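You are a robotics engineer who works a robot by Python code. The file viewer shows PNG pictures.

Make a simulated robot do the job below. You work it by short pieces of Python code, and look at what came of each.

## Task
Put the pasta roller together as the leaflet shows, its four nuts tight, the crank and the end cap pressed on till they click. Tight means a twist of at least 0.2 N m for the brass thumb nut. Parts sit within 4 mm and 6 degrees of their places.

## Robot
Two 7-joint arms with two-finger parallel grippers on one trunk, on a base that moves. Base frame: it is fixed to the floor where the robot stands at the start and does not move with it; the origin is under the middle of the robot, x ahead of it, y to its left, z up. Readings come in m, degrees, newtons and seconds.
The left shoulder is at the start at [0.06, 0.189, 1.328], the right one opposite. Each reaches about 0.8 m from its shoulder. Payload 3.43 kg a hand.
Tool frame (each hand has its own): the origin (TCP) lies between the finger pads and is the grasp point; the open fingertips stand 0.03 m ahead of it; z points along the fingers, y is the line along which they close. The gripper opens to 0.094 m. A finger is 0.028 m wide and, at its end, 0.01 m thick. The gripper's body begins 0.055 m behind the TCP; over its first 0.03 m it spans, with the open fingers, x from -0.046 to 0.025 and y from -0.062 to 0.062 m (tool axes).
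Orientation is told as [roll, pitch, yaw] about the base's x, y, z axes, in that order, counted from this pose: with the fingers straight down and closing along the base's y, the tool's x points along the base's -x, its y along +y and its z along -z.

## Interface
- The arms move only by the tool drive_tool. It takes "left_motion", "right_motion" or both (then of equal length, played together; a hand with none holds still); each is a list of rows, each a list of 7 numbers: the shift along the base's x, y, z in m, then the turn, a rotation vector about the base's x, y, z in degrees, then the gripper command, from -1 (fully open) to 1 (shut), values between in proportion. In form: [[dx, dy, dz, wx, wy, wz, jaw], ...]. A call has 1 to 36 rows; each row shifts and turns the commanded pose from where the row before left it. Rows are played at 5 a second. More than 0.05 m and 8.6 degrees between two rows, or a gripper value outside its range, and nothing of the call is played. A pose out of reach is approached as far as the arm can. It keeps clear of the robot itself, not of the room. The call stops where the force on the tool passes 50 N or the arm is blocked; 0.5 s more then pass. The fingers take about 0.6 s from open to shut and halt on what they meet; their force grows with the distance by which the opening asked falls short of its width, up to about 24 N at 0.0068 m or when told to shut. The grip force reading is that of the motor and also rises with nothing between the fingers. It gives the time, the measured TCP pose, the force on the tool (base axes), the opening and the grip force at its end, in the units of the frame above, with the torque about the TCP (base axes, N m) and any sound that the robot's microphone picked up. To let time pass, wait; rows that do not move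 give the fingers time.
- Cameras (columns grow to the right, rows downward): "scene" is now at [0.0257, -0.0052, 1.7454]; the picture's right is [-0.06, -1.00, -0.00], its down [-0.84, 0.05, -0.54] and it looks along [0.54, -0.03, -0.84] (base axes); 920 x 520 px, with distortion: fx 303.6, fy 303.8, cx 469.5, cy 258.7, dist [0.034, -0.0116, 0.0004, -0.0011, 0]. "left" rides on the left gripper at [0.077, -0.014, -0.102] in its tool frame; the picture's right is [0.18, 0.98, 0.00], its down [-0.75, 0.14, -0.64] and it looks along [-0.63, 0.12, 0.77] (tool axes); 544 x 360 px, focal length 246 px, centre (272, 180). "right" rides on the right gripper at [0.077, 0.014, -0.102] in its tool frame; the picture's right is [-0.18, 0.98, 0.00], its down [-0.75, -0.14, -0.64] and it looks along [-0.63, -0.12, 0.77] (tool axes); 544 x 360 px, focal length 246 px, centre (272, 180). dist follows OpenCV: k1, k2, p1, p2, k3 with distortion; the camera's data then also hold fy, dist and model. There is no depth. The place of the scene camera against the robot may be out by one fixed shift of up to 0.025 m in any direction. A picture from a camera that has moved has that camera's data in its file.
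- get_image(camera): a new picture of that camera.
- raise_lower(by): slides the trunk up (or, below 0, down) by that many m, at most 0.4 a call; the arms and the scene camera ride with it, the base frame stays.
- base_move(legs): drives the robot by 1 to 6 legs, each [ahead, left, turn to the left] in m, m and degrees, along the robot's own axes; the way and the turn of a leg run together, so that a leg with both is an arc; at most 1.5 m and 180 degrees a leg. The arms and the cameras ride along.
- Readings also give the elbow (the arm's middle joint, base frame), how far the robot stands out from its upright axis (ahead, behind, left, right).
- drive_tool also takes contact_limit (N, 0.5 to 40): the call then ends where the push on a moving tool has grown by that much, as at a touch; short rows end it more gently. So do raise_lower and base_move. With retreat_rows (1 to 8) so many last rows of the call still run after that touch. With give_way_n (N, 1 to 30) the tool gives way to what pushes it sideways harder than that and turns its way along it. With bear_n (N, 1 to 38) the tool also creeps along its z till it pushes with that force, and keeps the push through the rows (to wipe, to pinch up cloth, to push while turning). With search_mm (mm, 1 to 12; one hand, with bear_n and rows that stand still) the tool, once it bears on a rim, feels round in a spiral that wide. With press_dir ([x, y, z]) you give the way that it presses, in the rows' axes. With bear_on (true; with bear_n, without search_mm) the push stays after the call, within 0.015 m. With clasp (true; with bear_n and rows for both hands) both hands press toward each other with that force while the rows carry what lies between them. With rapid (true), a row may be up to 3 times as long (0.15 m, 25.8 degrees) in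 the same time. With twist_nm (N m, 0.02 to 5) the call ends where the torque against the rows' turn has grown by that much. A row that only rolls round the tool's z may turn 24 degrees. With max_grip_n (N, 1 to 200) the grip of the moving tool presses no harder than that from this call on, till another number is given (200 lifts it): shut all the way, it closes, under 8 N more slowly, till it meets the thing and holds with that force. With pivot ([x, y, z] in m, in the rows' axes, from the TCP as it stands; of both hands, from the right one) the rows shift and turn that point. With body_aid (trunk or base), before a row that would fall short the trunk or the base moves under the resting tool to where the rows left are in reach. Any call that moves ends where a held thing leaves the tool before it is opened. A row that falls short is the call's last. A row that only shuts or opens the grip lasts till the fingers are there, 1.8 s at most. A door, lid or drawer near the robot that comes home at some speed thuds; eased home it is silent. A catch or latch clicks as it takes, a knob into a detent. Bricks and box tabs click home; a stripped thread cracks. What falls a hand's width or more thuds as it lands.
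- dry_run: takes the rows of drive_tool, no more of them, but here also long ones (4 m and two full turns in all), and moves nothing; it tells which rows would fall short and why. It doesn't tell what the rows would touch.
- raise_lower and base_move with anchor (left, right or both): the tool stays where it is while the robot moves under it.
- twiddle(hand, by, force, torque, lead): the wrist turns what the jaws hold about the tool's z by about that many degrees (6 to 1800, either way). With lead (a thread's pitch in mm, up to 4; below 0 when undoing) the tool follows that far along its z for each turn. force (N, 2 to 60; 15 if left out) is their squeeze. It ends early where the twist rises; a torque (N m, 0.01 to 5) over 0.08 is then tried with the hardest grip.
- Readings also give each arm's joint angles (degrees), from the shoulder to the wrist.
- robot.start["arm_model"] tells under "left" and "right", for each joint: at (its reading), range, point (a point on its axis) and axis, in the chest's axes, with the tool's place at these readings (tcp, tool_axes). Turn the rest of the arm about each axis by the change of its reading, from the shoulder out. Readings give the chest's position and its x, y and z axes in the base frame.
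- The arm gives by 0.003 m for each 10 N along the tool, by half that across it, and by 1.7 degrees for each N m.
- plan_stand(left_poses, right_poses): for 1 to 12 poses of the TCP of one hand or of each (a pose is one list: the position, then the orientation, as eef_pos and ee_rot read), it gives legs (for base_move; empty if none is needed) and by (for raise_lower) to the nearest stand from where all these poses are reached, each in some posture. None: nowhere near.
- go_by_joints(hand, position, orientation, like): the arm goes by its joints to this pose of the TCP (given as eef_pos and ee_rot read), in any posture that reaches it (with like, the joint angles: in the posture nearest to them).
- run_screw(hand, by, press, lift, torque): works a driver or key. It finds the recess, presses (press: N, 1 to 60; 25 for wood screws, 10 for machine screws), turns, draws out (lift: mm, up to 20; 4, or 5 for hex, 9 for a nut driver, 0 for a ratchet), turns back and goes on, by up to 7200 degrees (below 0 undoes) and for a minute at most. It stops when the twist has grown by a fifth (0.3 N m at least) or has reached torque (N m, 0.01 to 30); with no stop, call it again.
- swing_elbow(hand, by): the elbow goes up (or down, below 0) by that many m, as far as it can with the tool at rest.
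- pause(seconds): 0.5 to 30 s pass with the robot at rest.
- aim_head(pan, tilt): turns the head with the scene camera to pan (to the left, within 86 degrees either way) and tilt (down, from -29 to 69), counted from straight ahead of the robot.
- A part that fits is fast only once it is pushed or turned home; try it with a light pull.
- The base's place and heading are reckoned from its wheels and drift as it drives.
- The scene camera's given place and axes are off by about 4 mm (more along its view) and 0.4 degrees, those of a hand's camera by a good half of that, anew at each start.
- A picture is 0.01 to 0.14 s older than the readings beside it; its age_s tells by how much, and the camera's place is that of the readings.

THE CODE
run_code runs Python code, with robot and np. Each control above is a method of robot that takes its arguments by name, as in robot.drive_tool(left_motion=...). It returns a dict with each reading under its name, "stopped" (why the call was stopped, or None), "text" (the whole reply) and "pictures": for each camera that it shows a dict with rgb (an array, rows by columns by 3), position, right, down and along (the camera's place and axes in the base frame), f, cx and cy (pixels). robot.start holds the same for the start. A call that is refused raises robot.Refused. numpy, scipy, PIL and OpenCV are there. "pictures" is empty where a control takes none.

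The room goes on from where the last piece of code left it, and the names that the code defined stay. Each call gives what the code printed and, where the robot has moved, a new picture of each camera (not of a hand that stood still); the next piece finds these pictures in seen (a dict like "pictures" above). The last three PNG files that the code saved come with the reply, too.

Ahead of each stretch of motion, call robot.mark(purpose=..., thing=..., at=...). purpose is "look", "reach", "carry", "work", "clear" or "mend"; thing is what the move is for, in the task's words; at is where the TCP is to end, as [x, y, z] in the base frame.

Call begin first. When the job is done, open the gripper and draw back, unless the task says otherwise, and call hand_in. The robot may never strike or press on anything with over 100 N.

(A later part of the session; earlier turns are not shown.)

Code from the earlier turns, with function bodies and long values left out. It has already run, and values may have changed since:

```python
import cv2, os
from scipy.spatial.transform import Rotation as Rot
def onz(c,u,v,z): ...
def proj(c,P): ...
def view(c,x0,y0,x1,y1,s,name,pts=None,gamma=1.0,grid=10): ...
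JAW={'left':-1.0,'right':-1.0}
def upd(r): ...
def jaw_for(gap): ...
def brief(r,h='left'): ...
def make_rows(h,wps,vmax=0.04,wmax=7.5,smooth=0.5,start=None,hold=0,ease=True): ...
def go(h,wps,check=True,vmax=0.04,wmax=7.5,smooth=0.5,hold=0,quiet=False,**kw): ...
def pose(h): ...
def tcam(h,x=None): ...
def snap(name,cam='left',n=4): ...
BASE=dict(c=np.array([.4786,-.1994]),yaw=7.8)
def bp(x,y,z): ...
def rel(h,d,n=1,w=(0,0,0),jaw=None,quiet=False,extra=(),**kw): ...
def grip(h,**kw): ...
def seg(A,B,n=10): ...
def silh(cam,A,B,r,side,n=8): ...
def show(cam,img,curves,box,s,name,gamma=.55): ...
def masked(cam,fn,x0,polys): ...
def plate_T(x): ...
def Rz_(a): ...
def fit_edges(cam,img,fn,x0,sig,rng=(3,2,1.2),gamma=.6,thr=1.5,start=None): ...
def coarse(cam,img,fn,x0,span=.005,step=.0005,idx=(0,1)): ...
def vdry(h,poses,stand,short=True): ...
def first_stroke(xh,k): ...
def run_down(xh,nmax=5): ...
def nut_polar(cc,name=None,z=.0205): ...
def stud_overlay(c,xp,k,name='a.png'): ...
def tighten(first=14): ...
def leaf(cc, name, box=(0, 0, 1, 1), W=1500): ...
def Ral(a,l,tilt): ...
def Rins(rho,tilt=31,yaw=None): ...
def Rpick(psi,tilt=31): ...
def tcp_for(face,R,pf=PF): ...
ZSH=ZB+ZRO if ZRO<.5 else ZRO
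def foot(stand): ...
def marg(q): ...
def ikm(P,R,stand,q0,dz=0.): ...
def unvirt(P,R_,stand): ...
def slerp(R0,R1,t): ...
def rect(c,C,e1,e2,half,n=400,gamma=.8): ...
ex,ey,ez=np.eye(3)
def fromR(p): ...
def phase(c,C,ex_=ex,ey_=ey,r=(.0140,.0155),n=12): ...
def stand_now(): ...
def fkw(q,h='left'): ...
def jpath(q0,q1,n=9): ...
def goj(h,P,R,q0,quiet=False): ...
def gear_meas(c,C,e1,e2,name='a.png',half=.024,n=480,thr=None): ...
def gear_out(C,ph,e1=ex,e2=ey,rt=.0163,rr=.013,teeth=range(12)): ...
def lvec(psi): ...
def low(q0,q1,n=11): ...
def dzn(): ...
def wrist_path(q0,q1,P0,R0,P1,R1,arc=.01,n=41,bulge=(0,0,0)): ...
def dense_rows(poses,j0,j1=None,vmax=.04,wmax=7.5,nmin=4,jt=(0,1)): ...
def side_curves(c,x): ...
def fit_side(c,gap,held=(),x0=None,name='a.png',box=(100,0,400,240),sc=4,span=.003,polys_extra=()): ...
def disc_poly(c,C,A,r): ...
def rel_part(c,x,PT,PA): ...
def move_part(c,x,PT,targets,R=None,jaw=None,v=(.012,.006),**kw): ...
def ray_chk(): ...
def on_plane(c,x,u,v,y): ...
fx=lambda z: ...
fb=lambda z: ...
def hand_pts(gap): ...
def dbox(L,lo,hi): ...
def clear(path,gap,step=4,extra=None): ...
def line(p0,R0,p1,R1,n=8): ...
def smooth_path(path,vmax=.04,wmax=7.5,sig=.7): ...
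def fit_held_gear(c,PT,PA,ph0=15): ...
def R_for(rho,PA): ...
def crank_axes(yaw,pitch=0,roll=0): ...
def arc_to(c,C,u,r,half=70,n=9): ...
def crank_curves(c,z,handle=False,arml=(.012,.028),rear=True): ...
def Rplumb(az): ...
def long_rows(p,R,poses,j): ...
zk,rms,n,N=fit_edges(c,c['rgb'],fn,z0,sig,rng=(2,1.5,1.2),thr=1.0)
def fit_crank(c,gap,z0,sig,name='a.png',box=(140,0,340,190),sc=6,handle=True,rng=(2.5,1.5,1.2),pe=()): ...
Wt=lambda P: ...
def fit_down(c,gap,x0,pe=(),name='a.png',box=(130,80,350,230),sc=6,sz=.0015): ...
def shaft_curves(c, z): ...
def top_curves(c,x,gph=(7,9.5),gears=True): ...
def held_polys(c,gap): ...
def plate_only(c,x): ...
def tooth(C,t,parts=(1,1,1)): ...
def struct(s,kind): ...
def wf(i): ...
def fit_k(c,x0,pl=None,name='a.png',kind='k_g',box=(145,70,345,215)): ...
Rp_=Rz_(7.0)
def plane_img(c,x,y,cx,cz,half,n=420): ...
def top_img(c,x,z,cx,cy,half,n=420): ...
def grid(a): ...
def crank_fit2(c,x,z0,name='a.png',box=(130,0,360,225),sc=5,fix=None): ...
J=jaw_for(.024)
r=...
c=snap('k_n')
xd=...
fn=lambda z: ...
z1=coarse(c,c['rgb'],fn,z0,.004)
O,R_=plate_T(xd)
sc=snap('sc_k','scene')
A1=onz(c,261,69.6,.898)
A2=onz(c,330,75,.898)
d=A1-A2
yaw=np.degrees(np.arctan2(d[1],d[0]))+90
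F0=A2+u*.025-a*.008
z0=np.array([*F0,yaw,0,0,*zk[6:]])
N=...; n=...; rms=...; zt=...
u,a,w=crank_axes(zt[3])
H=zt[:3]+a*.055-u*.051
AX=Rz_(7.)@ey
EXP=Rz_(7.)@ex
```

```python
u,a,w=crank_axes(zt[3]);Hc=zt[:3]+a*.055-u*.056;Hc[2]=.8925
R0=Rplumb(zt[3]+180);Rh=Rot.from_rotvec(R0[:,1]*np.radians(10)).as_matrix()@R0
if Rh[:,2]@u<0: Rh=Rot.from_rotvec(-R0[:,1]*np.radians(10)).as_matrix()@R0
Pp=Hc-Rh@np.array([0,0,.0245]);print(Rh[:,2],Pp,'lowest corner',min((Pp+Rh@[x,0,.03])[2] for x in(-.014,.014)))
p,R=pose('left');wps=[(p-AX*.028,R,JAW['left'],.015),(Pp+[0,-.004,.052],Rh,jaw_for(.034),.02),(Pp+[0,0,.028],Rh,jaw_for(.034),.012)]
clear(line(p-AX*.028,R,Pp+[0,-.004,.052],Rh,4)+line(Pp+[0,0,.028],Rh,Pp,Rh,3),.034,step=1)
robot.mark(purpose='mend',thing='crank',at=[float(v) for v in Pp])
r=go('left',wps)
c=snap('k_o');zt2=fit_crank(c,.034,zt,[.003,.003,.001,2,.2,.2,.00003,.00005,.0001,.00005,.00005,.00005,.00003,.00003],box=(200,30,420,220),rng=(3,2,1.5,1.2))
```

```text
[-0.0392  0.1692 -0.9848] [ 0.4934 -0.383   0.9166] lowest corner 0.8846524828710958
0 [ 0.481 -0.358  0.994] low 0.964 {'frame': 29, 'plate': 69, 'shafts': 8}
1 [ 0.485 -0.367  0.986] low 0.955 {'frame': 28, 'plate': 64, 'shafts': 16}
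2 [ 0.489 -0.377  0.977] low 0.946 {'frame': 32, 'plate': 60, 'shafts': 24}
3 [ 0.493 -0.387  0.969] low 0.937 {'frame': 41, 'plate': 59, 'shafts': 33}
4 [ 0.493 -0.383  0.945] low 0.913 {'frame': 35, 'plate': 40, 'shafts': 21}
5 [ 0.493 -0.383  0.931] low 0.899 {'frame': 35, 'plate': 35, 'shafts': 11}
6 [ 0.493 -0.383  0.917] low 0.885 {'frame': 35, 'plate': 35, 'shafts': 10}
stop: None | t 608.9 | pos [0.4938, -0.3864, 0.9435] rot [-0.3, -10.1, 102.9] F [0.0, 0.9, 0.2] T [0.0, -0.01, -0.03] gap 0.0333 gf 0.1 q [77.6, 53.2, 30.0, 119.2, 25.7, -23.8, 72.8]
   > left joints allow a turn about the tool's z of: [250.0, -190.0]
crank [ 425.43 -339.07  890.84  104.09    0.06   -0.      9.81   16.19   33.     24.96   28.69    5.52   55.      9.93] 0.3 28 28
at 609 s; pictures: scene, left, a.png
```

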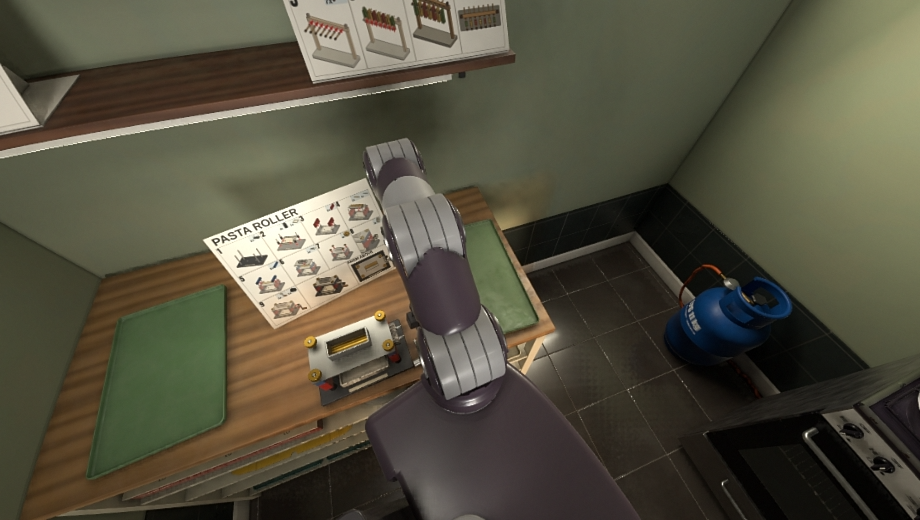

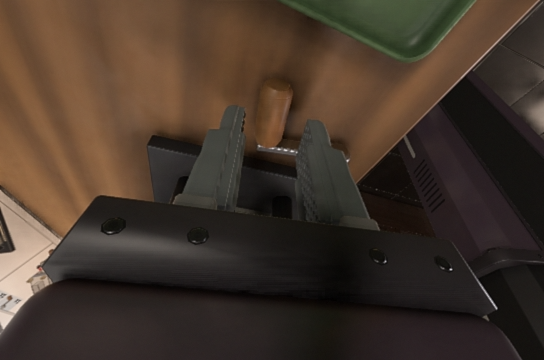

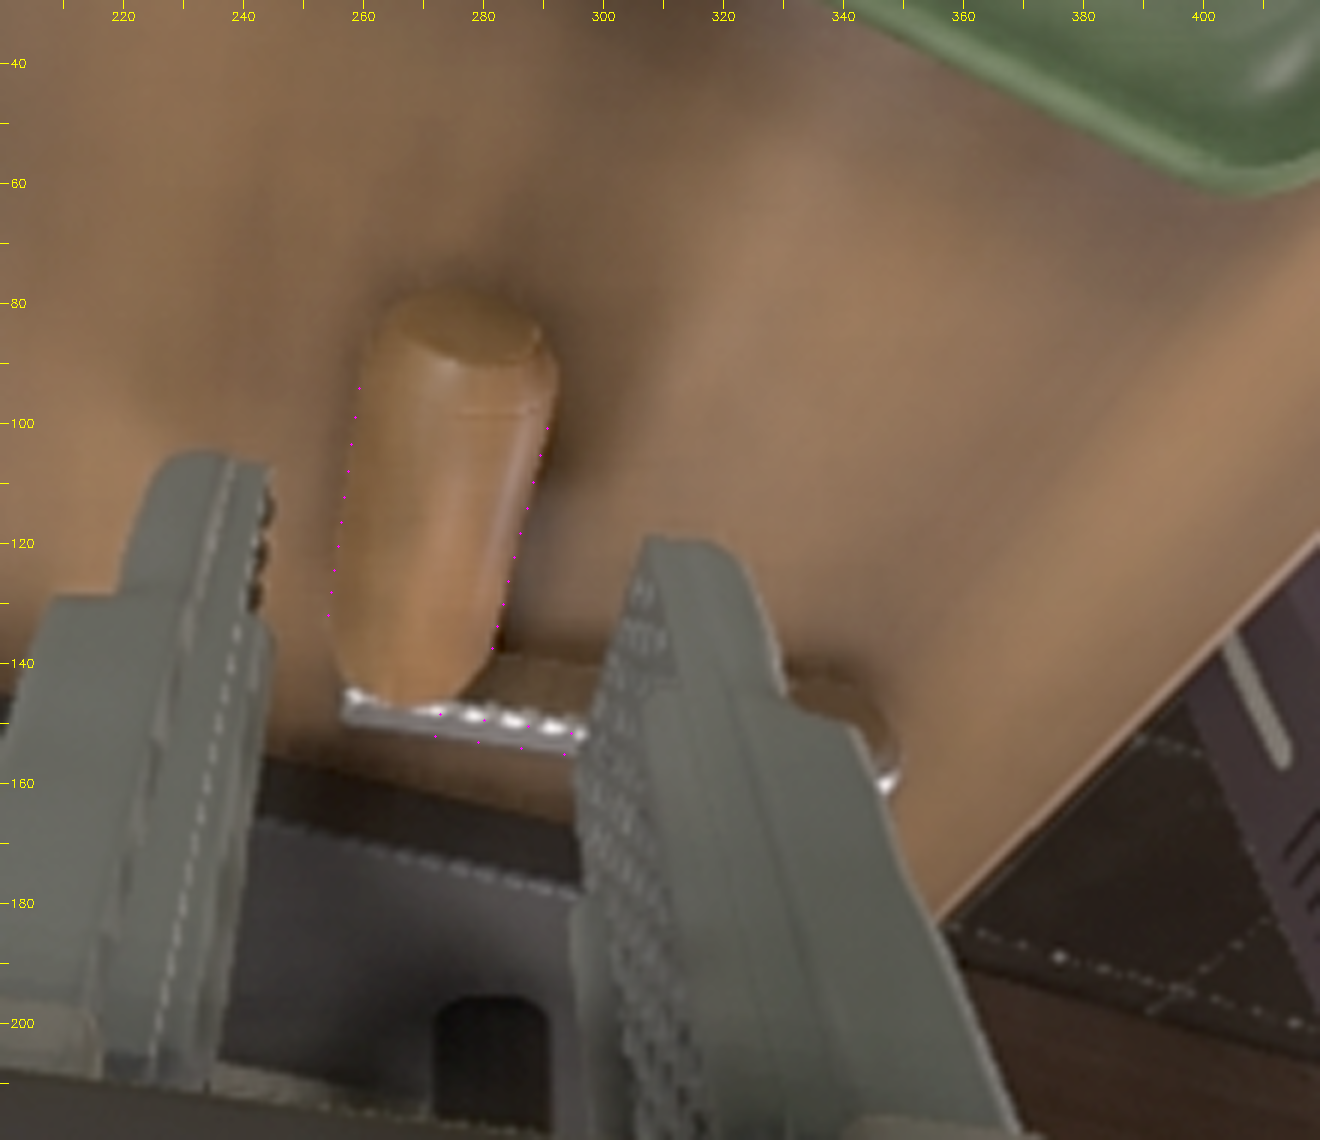

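```python
u,a,w=crank_axes(zt2[3]);Hc=zt2[:3]+a*.055-u*.056;Hc[2]=.892
p,R=pose('left');Pp=Hc-R@np.array([0,0,.0245])+(p-c['tcp']);print(Pp-p)
r=go('left',[(Pp,R,None,.007)],contact_limit=4.5)
if r['stopped'] is None or pose('left')[0][2]<.919:
    r=grip('left')
c=snap('k_p');view(c,200,30,420,220,5,'a.png',gamma=.7)
```

```text
[ 0.0004 -0.     -0.0275]
stop: None | t 610.6 | pos [0.4935, -0.3866, 0.9165] rot [-0.3, -10.1, 102.9] F [-0.7, 0.0, -0.4] T [-0.01, -0.01, 0.0] gap 0.0333 gf 0.2 q [77.3, 58.3, 31.1, 114.1, 24.7, -24.7, 74.2]
   > left joints allow a turn about the tool's z of: [250.0, -170.0]
stop: None | t 611.1 | pos [0.4918, -0.3846, 0.9177] rot [-0.3, -10.1, 102.9] F [0.0, -1.0, 0.3] T [-0.03, -0.02, 0.0] gap 0.0187 gf 24.3 q [77.5, 58.2, 31.2, 114.2, 24.7, -24.8, 74.0]
   > left joints allow a turn about the tool's z of: [250.0, -170.0]
at 611 s; pictures: scene, left, a.png
```

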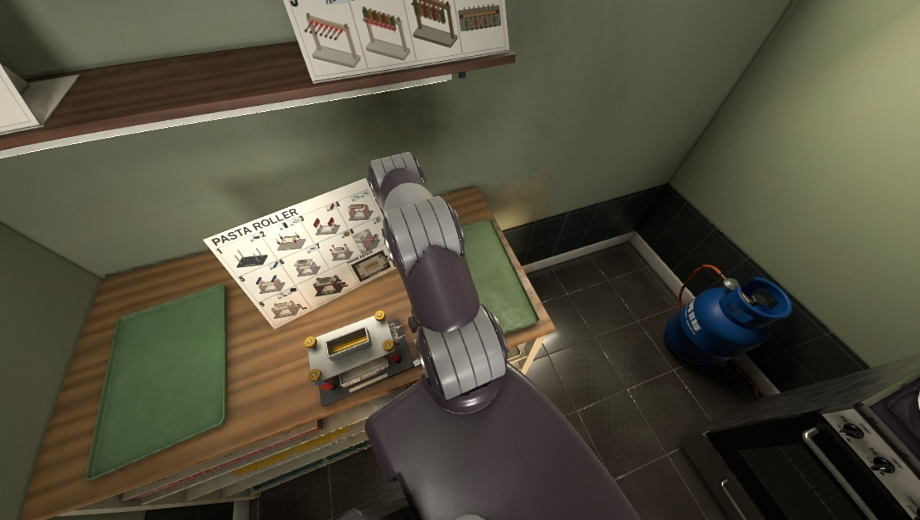

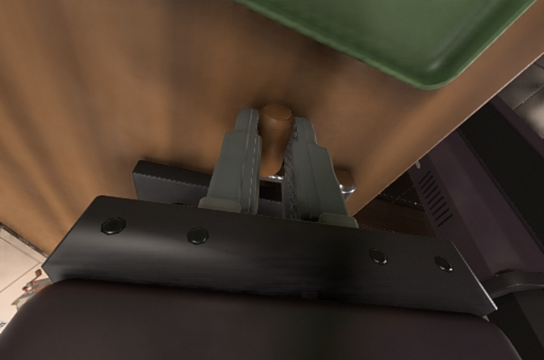

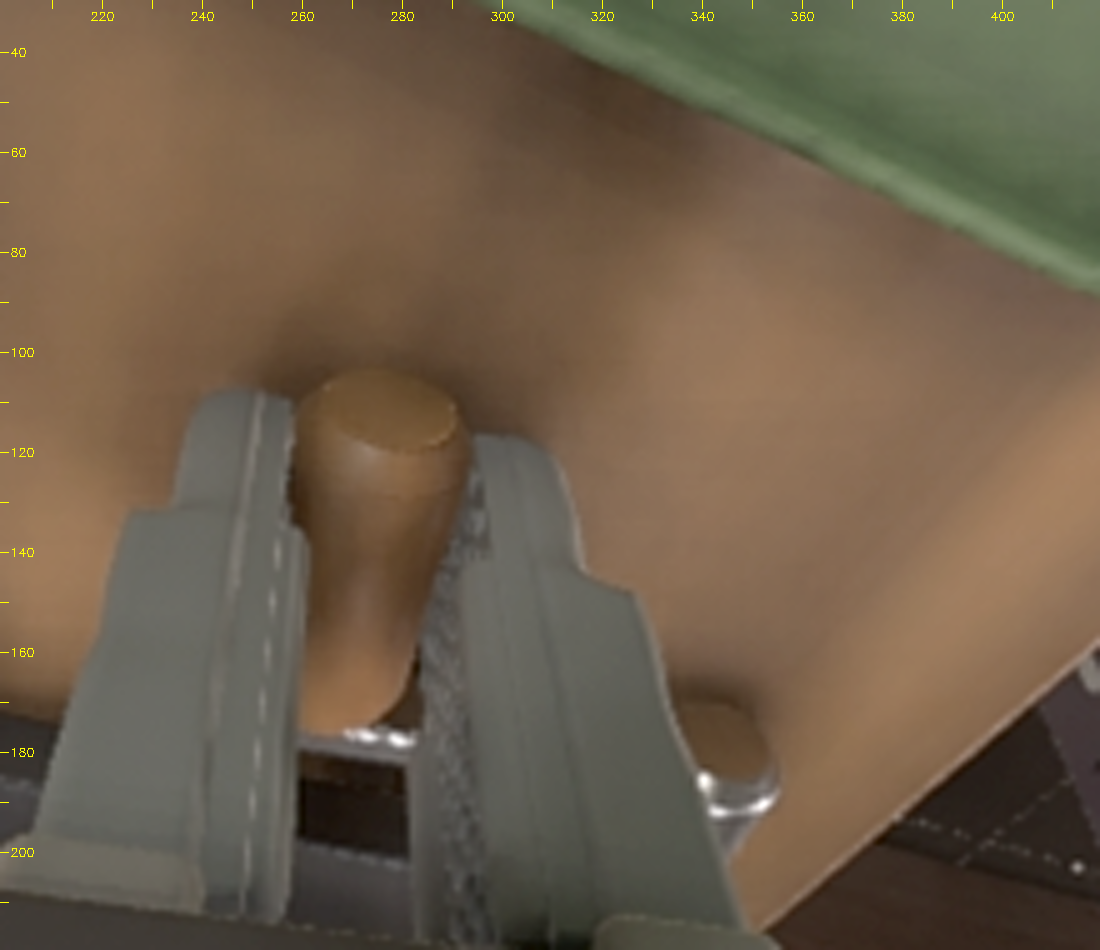

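```python
p,R=pose('left');Rn=Rz_(-6)@R;Pd=p+[.07,-.142,.003]
robot.mark(purpose='mend',thing='crank',at=[float(v) for v in Pd])
r=go('left',[(p+[.001,-.008,.032],R,None,.018),(Pd+[0,0,.029],Rn,None),(Pd+[0,0,.009],Rn,None,.015)])
c=snap('k_q');view(c,200,30,420,220,5,'a.png',gamma=.7)
r=rel('left',[0,0,-.013],n=5,contact_limit=3.5);print(pose('left')[0]-Pd)
```

```text
stop: None | t 613.4 | pos [0.5636, -0.5285, 0.9293] rot [-0.5, -10.2, 97.0] F [-1.4, 0.5, -1.0] T [-0.02, -0.02, -0.01] gap 0.0187 gf 23.4 q [48.2, 68.6, 3.4, 116.0, 69.5, -9.6, 51.1]
   > left joints allow a turn about the tool's z of: [220.0, -210.0]
stop: stopped in row 5 (left hand): the force on the tool changed by as much as was asked; the commanded pose now lies on the row's line, as far along as the tool got | t 614.9 | pos [0.5645, -0.5282, 0.9219] rot [-0.5, -10.2, 97.0] F [-0.1, 0.5, -1.5] T [-0.02, -0.06, -0.02] gap 0.0187 gf 23.8 q [48.3, 69.6, 4.4, 114.3, 68.0, -9.8, 52.4]
   > left joints allow a turn about the tool's z of: [220.0, -210.0]
   > stopped in row 5 (left hand): the force on the tool changed by as much as was asked; the commanded pose now lies on the row's line, as far along as the tool got
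[ 0.0026 -0.0016  0.0014]
at 615 s; pictures: scene, left, a.png
```

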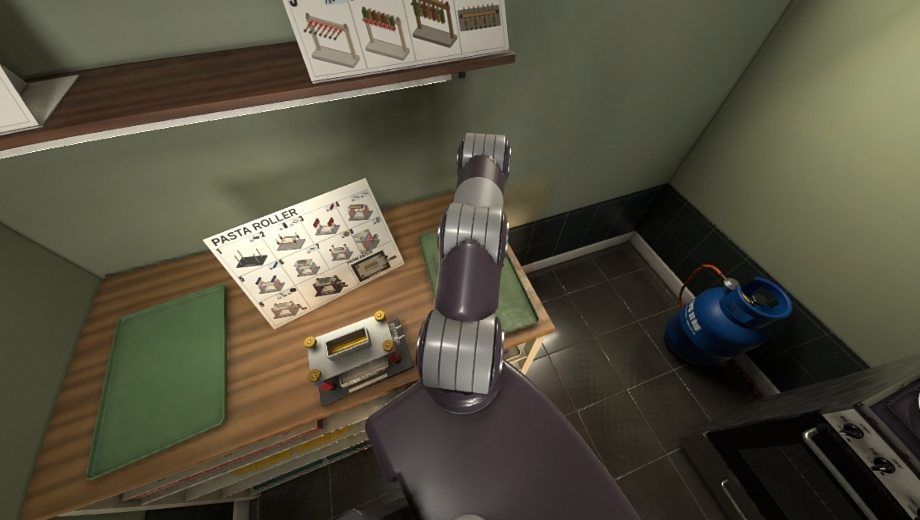

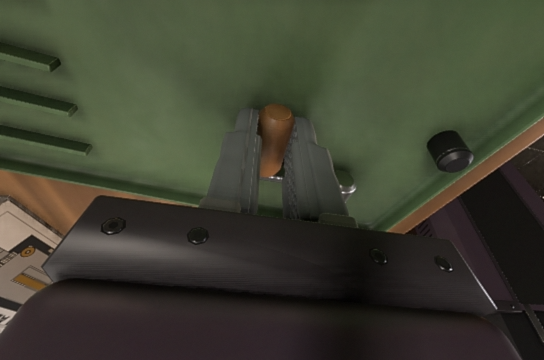

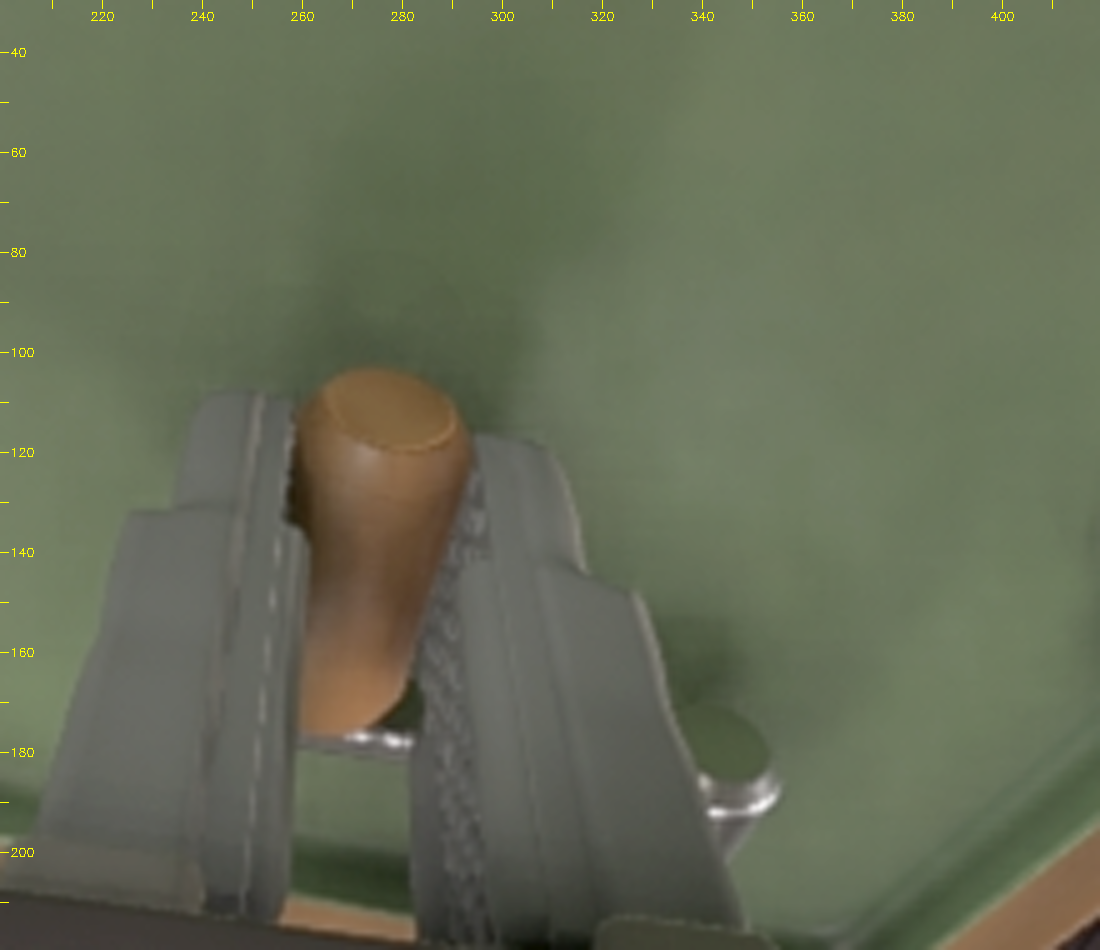

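```python
p,R=pose('left');Hc=p+R@np.array([0,0,.0245]);u,a,w=crank_axes(97.);F0=Hc+u*.056-a*.055;F0[2]=.8955
Ra=Rplumb(187);Pa=F0-u*.027+a*.027+[0,0,.0245];print(F0,Pa)
robot.mark(purpose='mend',thing='crank',at=[float(v) for v in Pa])
rows=[[0,0,0,0,0,0,jaw_for(.03)]]+make_rows('left',[(p+[0,0,.028],R,jaw_for(.03),.015),(Pa+[0,0,.04],slerp(R,Ra,.9),jaw_for(.02)),(Pa+[0,0,.03],Ra,jaw_for(.02),.012)],.04,7.5,.5)
for i in range(1,5): rows[i][6]=jaw_for(.03)
t=robot.dry_run(left_motion=rows)['text'];print(len(rows),t);assert 'every row' in t
r=upd(robot.drive_tool(left_motion=rows));JAW['left']=rows[-1][6];brief(r,'left')
c=snap('k_r');z0=np.array([*F0,97,0,0,*zk[6:]])
show(c,c['rgb'],crank_curves(c,z0,True,(.012,.05)),(150,20,390,200),5.5,'a.png',gamma=.7)
```

```text
[ 0.5021 -0.4744  0.8955] [ 0.5322 -0.4979  0.92  ]
17 every row is in reach
stop: None | t 619.0 | pos [0.5316, -0.4984, 0.9492] rot [0.1, 0.6, 7.2] F [0.2, -0.1, -0.5] T [-0.02, -0.06, 0.02] gap 0.0199 gf 0.0 q [59.3, 54.7, 22.0, 118.4, -0.7, -14.5, 19.6]
   > left joints allow a turn about the tool's z of: [190.0, -150.0]
at 619 s; pictures: scene, left, a.png
```

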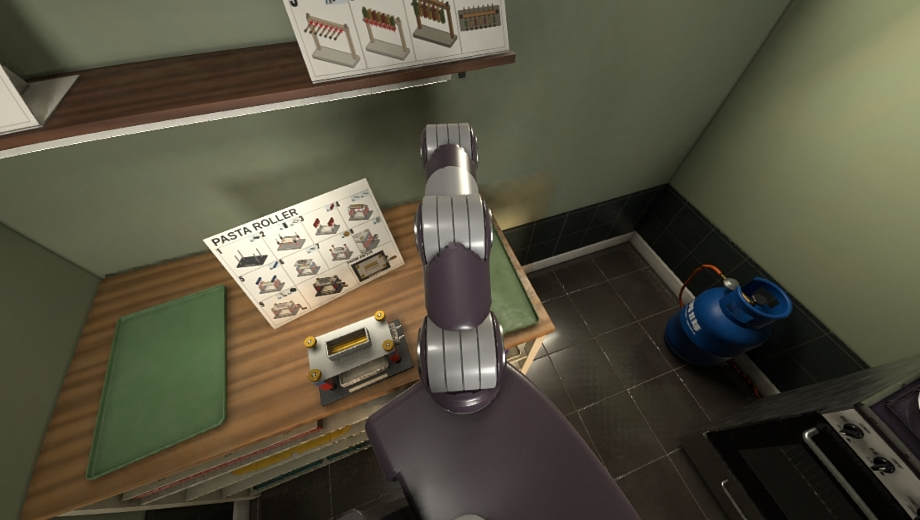

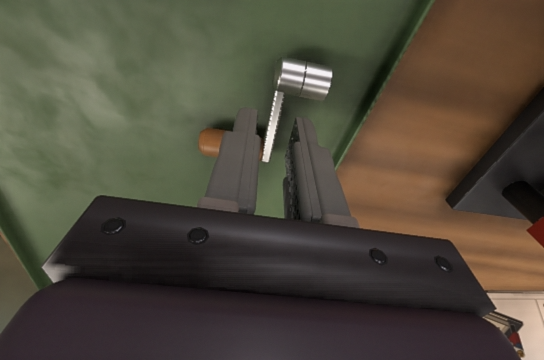

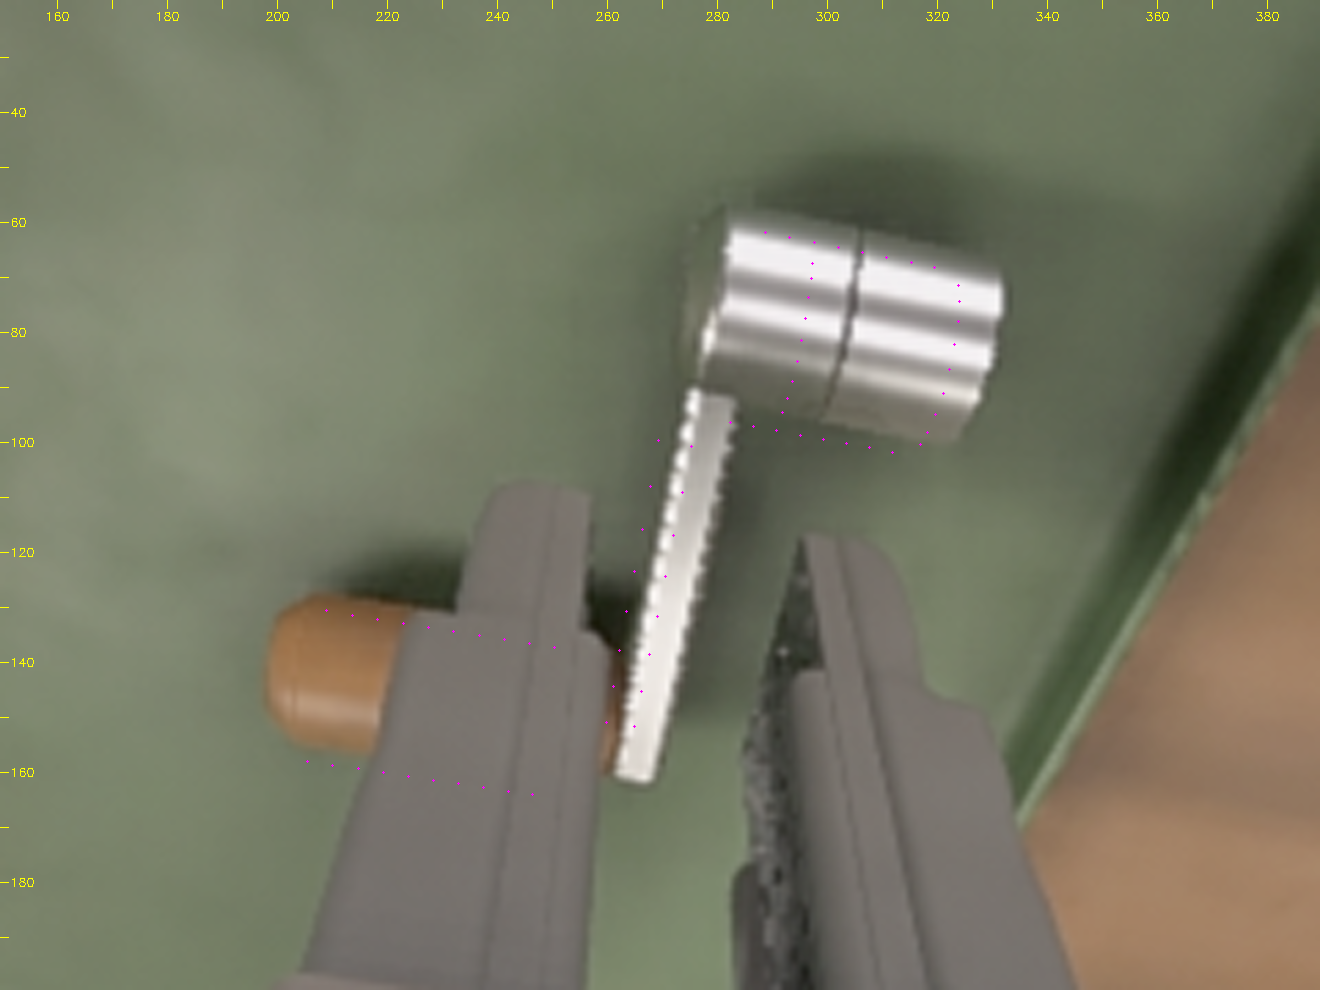

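```python
def crank_curves3(c,F,u,a,w,s):
    r,g,a0,a1,ah,L,E,He=s
    o=[silh(c,F-u*.002,F-u*.022,r,k,12) for k in(-1,1)]+[arc_to(c,F-u*g,u,r,50),arc_to(c,F,u,r-.0003,55)]
    o+=[seg(F-u*a0+a*.011+w*ah,F-u*a0+a*.058+w*ah,14),seg(F-u*a1+a*.011+w*ah,F-u*a1+a*.040+w*ah,10),seg(F-u*(a0+.001)+a*E+w*ah,F-u*(a1-.001)+a*E+w*ah,3)]
    H=F+a*L;o+=[silh(c,H-u*.038,H-u*.066,.00993,k,14) for k in(-1,1)]
    return o
def fing_polys(gap,m=.0005):
    tc=tcam('left');out=[]
    for s in(-1,1):
        g=gap/2+.0005;P=[[x,s*y,z] for x in(-.0145,.0155) for y,z in((g-m,.0305),(g+.0105,.0305),(g+.0105,.006),(g-m,-.05))]
        Q=[[x,s*y,z] for x in(-.0155,.0165) for y,z in((g-m-.0003,.007),(g+.0165,.007),(g+.020,-.05),(g-m-.0003,-.05))]
        out+=[cv2.convexHull(proj(tc,A).astype(np.float32))[:,0] for A in(P,Q)]
    return out+[held_polys(c,0)[2]]
KS=np.array([.0099,.0162,.0247,.0298,.0057,.055,.061,.073])
def fit_crank3(c,gap,z0,sig,name='a.png',box=(170,30,370,190),sc=6.5,free=False,rng=(2.5,1.5,1.2)):
    def fn(z):
        u,a,w=crank_axes(*z[3:6]);return crank_curves3(c,np.array(z[:3]),u,a,w,z[6:])
    z0=np.r_[z0[:6],KS];sg=np.r_[sig,[.0002,.0003,.0005,.0005,.0002,.00003,.002,.001] if free else [1e-5]*8]
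    F=masked(c,fn,z0,fing_polys(gap));z,rms,n,N=fit_edges(c,c['rgb'],F,z0,sg,rng=rng,thr=.8)
    print('crank',(z*([1e3]*3+[1]*3+[1e3]*8)).round(2),round(rms,2),n,N,'| tool',(c['R'].T@(z[:3]-c['tcp'])*1e3).round(2))
    if name: show(c,c['rgb'],F(z),box,sc,name,gamma=.7)
    return z
zr=fit_crank3(c,.02,[F0[0]-.0028,F0[1]+.0042,.8955,96.5,0,0],[.003,.003,.001,2,.1,.1],free=True,rng=(3,2,1.5,1.2))
```

```text
crank [ 499.82 -470.46  895.07   96.43   -0.     -0.      9.97   15.39   24.75   30.25    5.69   55.     60.7    73.  ] 0.15 69 69 | tool [27.89 28.91 54.78]
at 619 s; pictures: a.png
```

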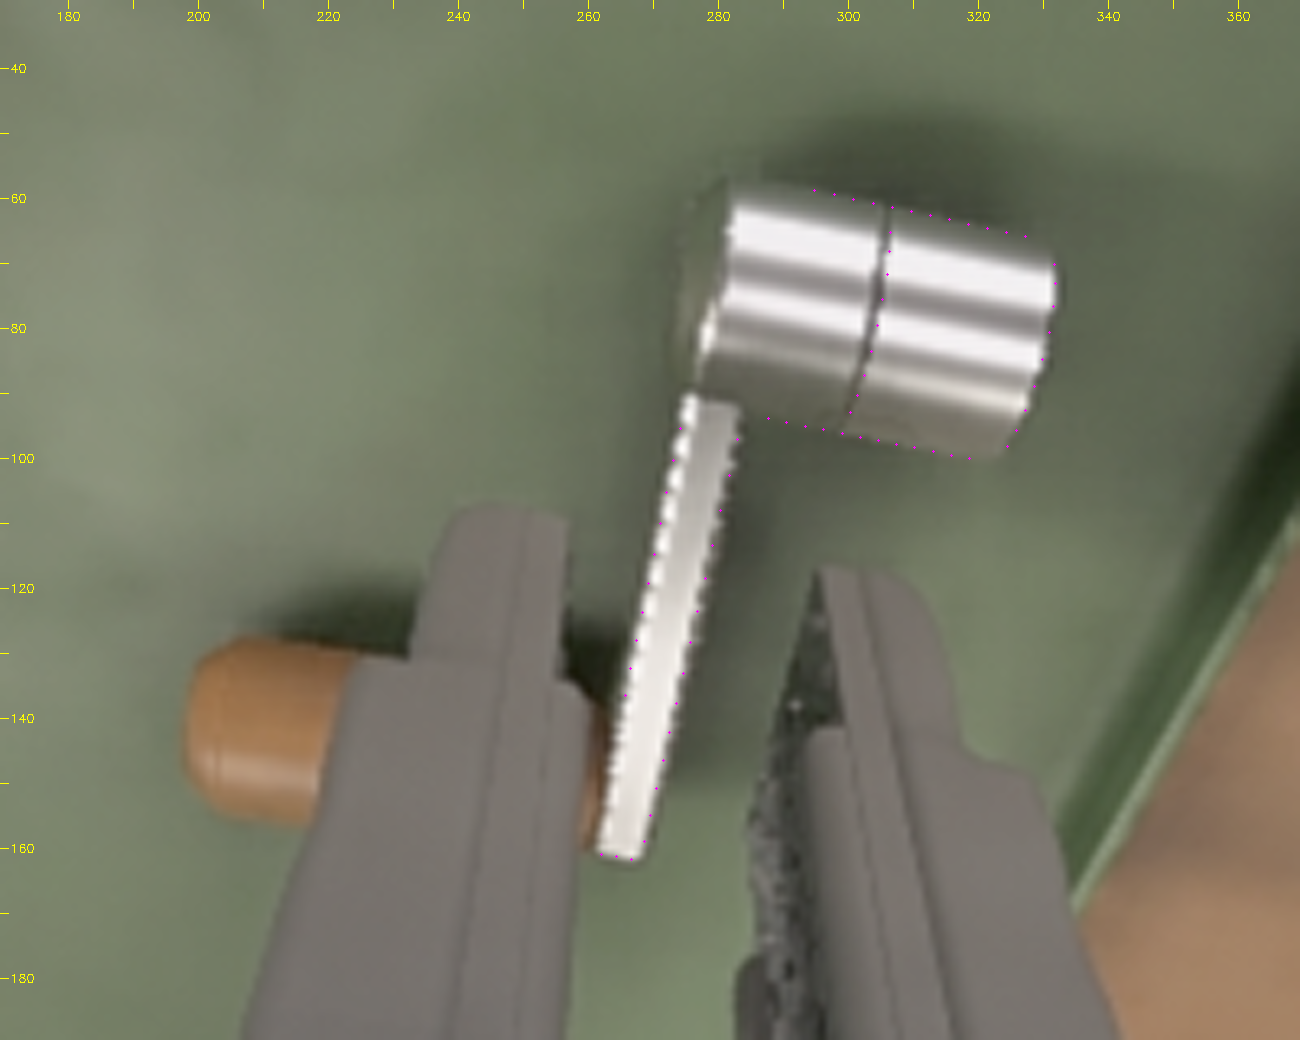

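```python
KS=zr[6:].copy();p,R=pose('left');t=c['R'].T@(zr[:3]-c['tcp']);d=c['R']@(t-np.array([.0275,.0275,.0245]));Rn=Rplumb(186.5)
Pa=p+d+R@np.array([.0275,.0275,.0245])-Rn@np.array([.0275,.0275,.0245]);print(d,Pa)
r=go('left',[(Pa+[0,0,.018],Rn,None,.007),(Pa,Rn,None,.006)],contact_limit=4.5)
c=snap('k_s');zs=fit_crank3(c,.02,zr,[.003,.003,.002,1,.1,.1])
```

```text
[-0.0008  0.0014 -0.0303] [ 0.5303 -0.4947  0.9196]
stop: None | t 621.5 | pos [0.5318, -0.4955, 0.9207] rot [-0.1, 0.1, 6.6] F [0.1, 0.3, 0.3] T [0.0, -0.03, -0.01] gap 0.0199 gf 0.0 q [59.7, 60.0, 23.2, 113.9, -0.6, -17.1, 18.7]
   > left joints allow a turn about the tool's z of: [190.0, -150.0]
crank [ 499.76 -471.11  894.85   96.31   -0.01    0.      9.97   15.39   24.75   30.25    5.69   55.     60.7    73.  ] 0.32 62 63 | tool [28.26 27.01 25.35]
at 622 s; pictures: scene, left, a.png
```

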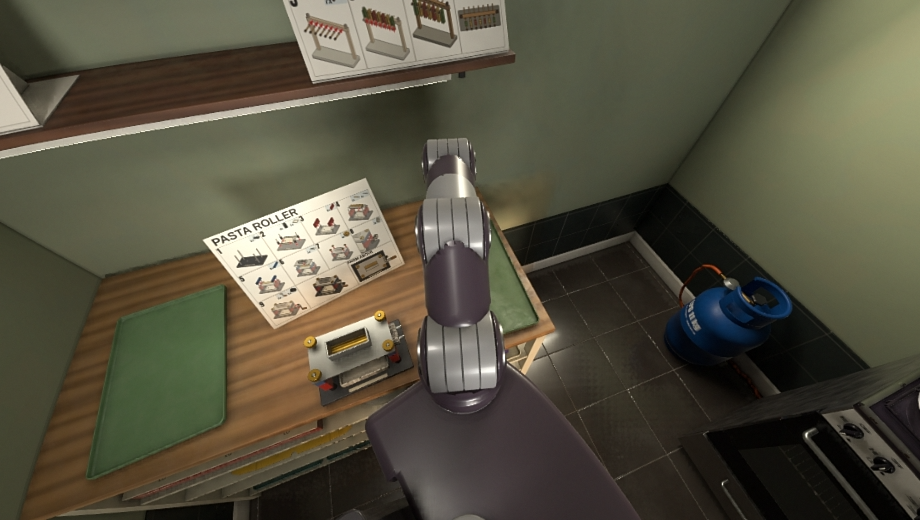

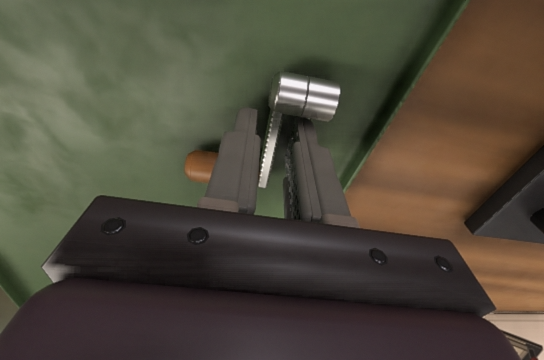

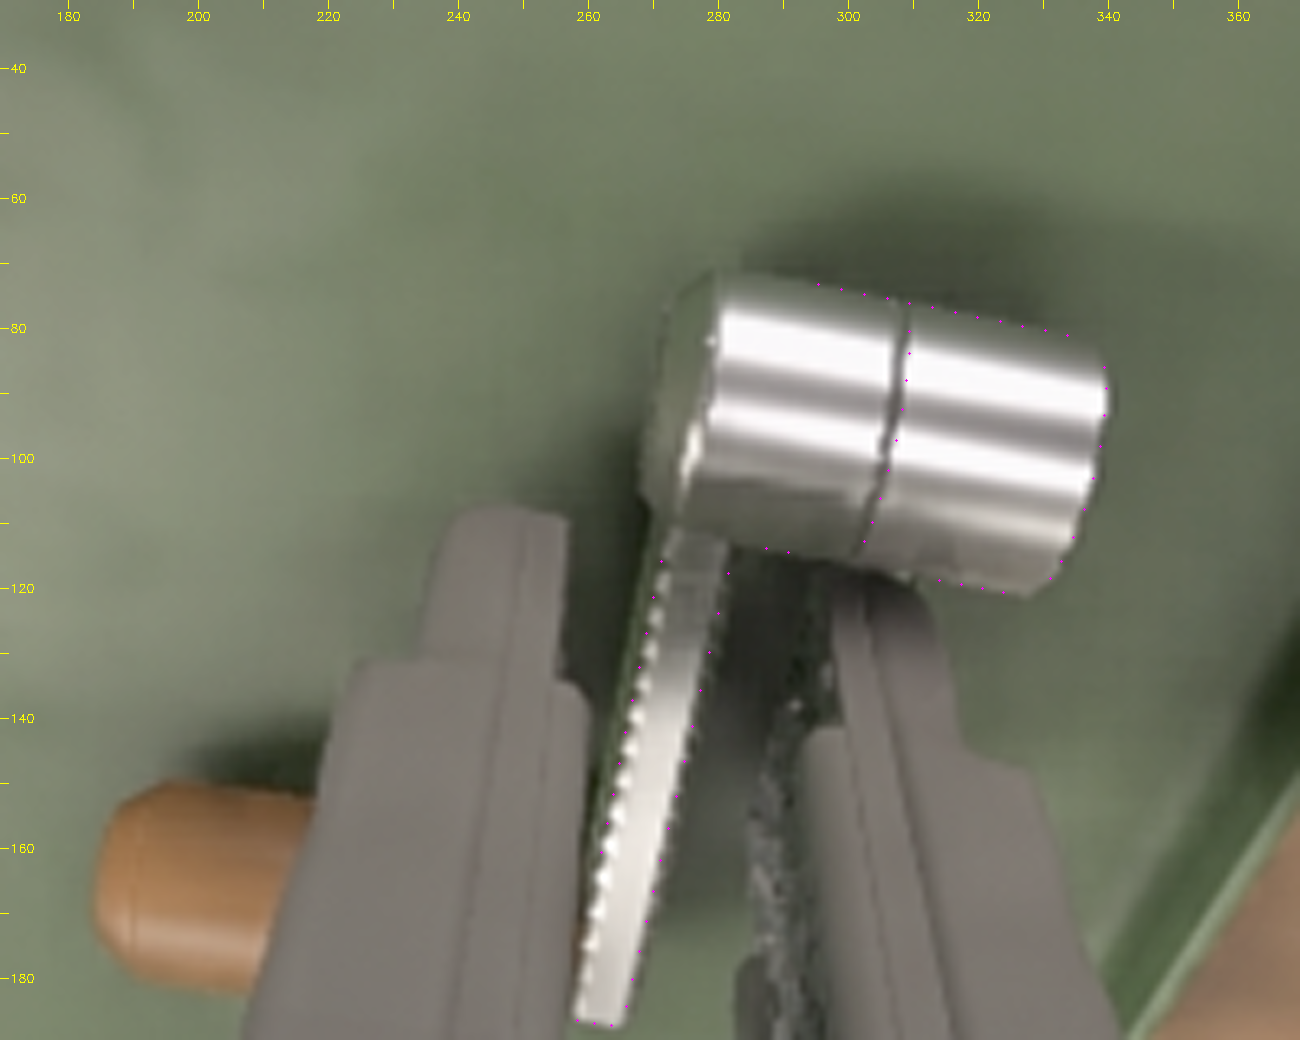

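```python
d=c['R']@np.array([.0015,0,.0008])
r=upd(robot.drive_tool(left_motion=[[*map(float,d),0,0,0,JAW['left']],[0,0,0,0,0,0,1]]));JAW['left']=1;brief(r,'left')
c0=snap('k_t');zs2=fit_crank3(c0,r['left_finger_gap'],zs,[.003,.003,.002,1,1,1])
if .002<r['left_finger_gap']<.010:
    p,R=pose('left');robot.mark(purpose='carry',thing='crank',at=[.495,-.345,1.004]);r=go('left',[(p+[0,0,.03],R,None)],vmax=.015)
    c=snap('k_u');z0=zs2.copy();z0[:3]=c['tcp']+c['R']@c0['R'].T@(zs2[:3]-c0['tcp']);zu=fit_crank3(c,r['left_finger_gap'],z0,[.002,.002,.001,1,1,1],name='b.png')
```

```text
stop: None | t 622.3 | pos [0.529, -0.4948, 0.9191] rot [0.1, -0.2, 6.6] F [0.2, -0.6, 0.5] T [0.0, 0.02, 0.04] gap 0.0059 gf 24.2 q [59.2, 60.1, 23.7, 114.1, 0.5, -18.2, 18.1]
   > left joints allow a turn about the tool's z of: [190.0, -150.0]
crank [ 498.26 -471.13  895.16   96.01   -0.57    0.46    9.97   15.39   24.75   30.25    5.69   55.     60.7    73.  ] 0.16 47 47 | tool [26.62 27.16 22.98]
stop: None | t 623.4 | pos [0.528, -0.4956, 0.95] rot [0.1, -0.2, 6.6] F [0.4, 0.7, -0.6] T [0.01, -0.01, 0.01] gap 0.0059 gf 24.0 q [59.2, 54.0, 23.3, 118.9, 0.6, -16.5, 18.1]
   > left joints allow a turn about the tool's z of: [190.0, -150.0]
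crank [ 499.35 -472.09  926.26   96.1    -0.64    0.31    9.97   15.39   24.75   30.25    5.69   55.     60.7    73.  ] 0.2 47 47 | tool [26.41 27.32 23.56]
at 623 s; pictures: scene, left, a.png, b.png
```

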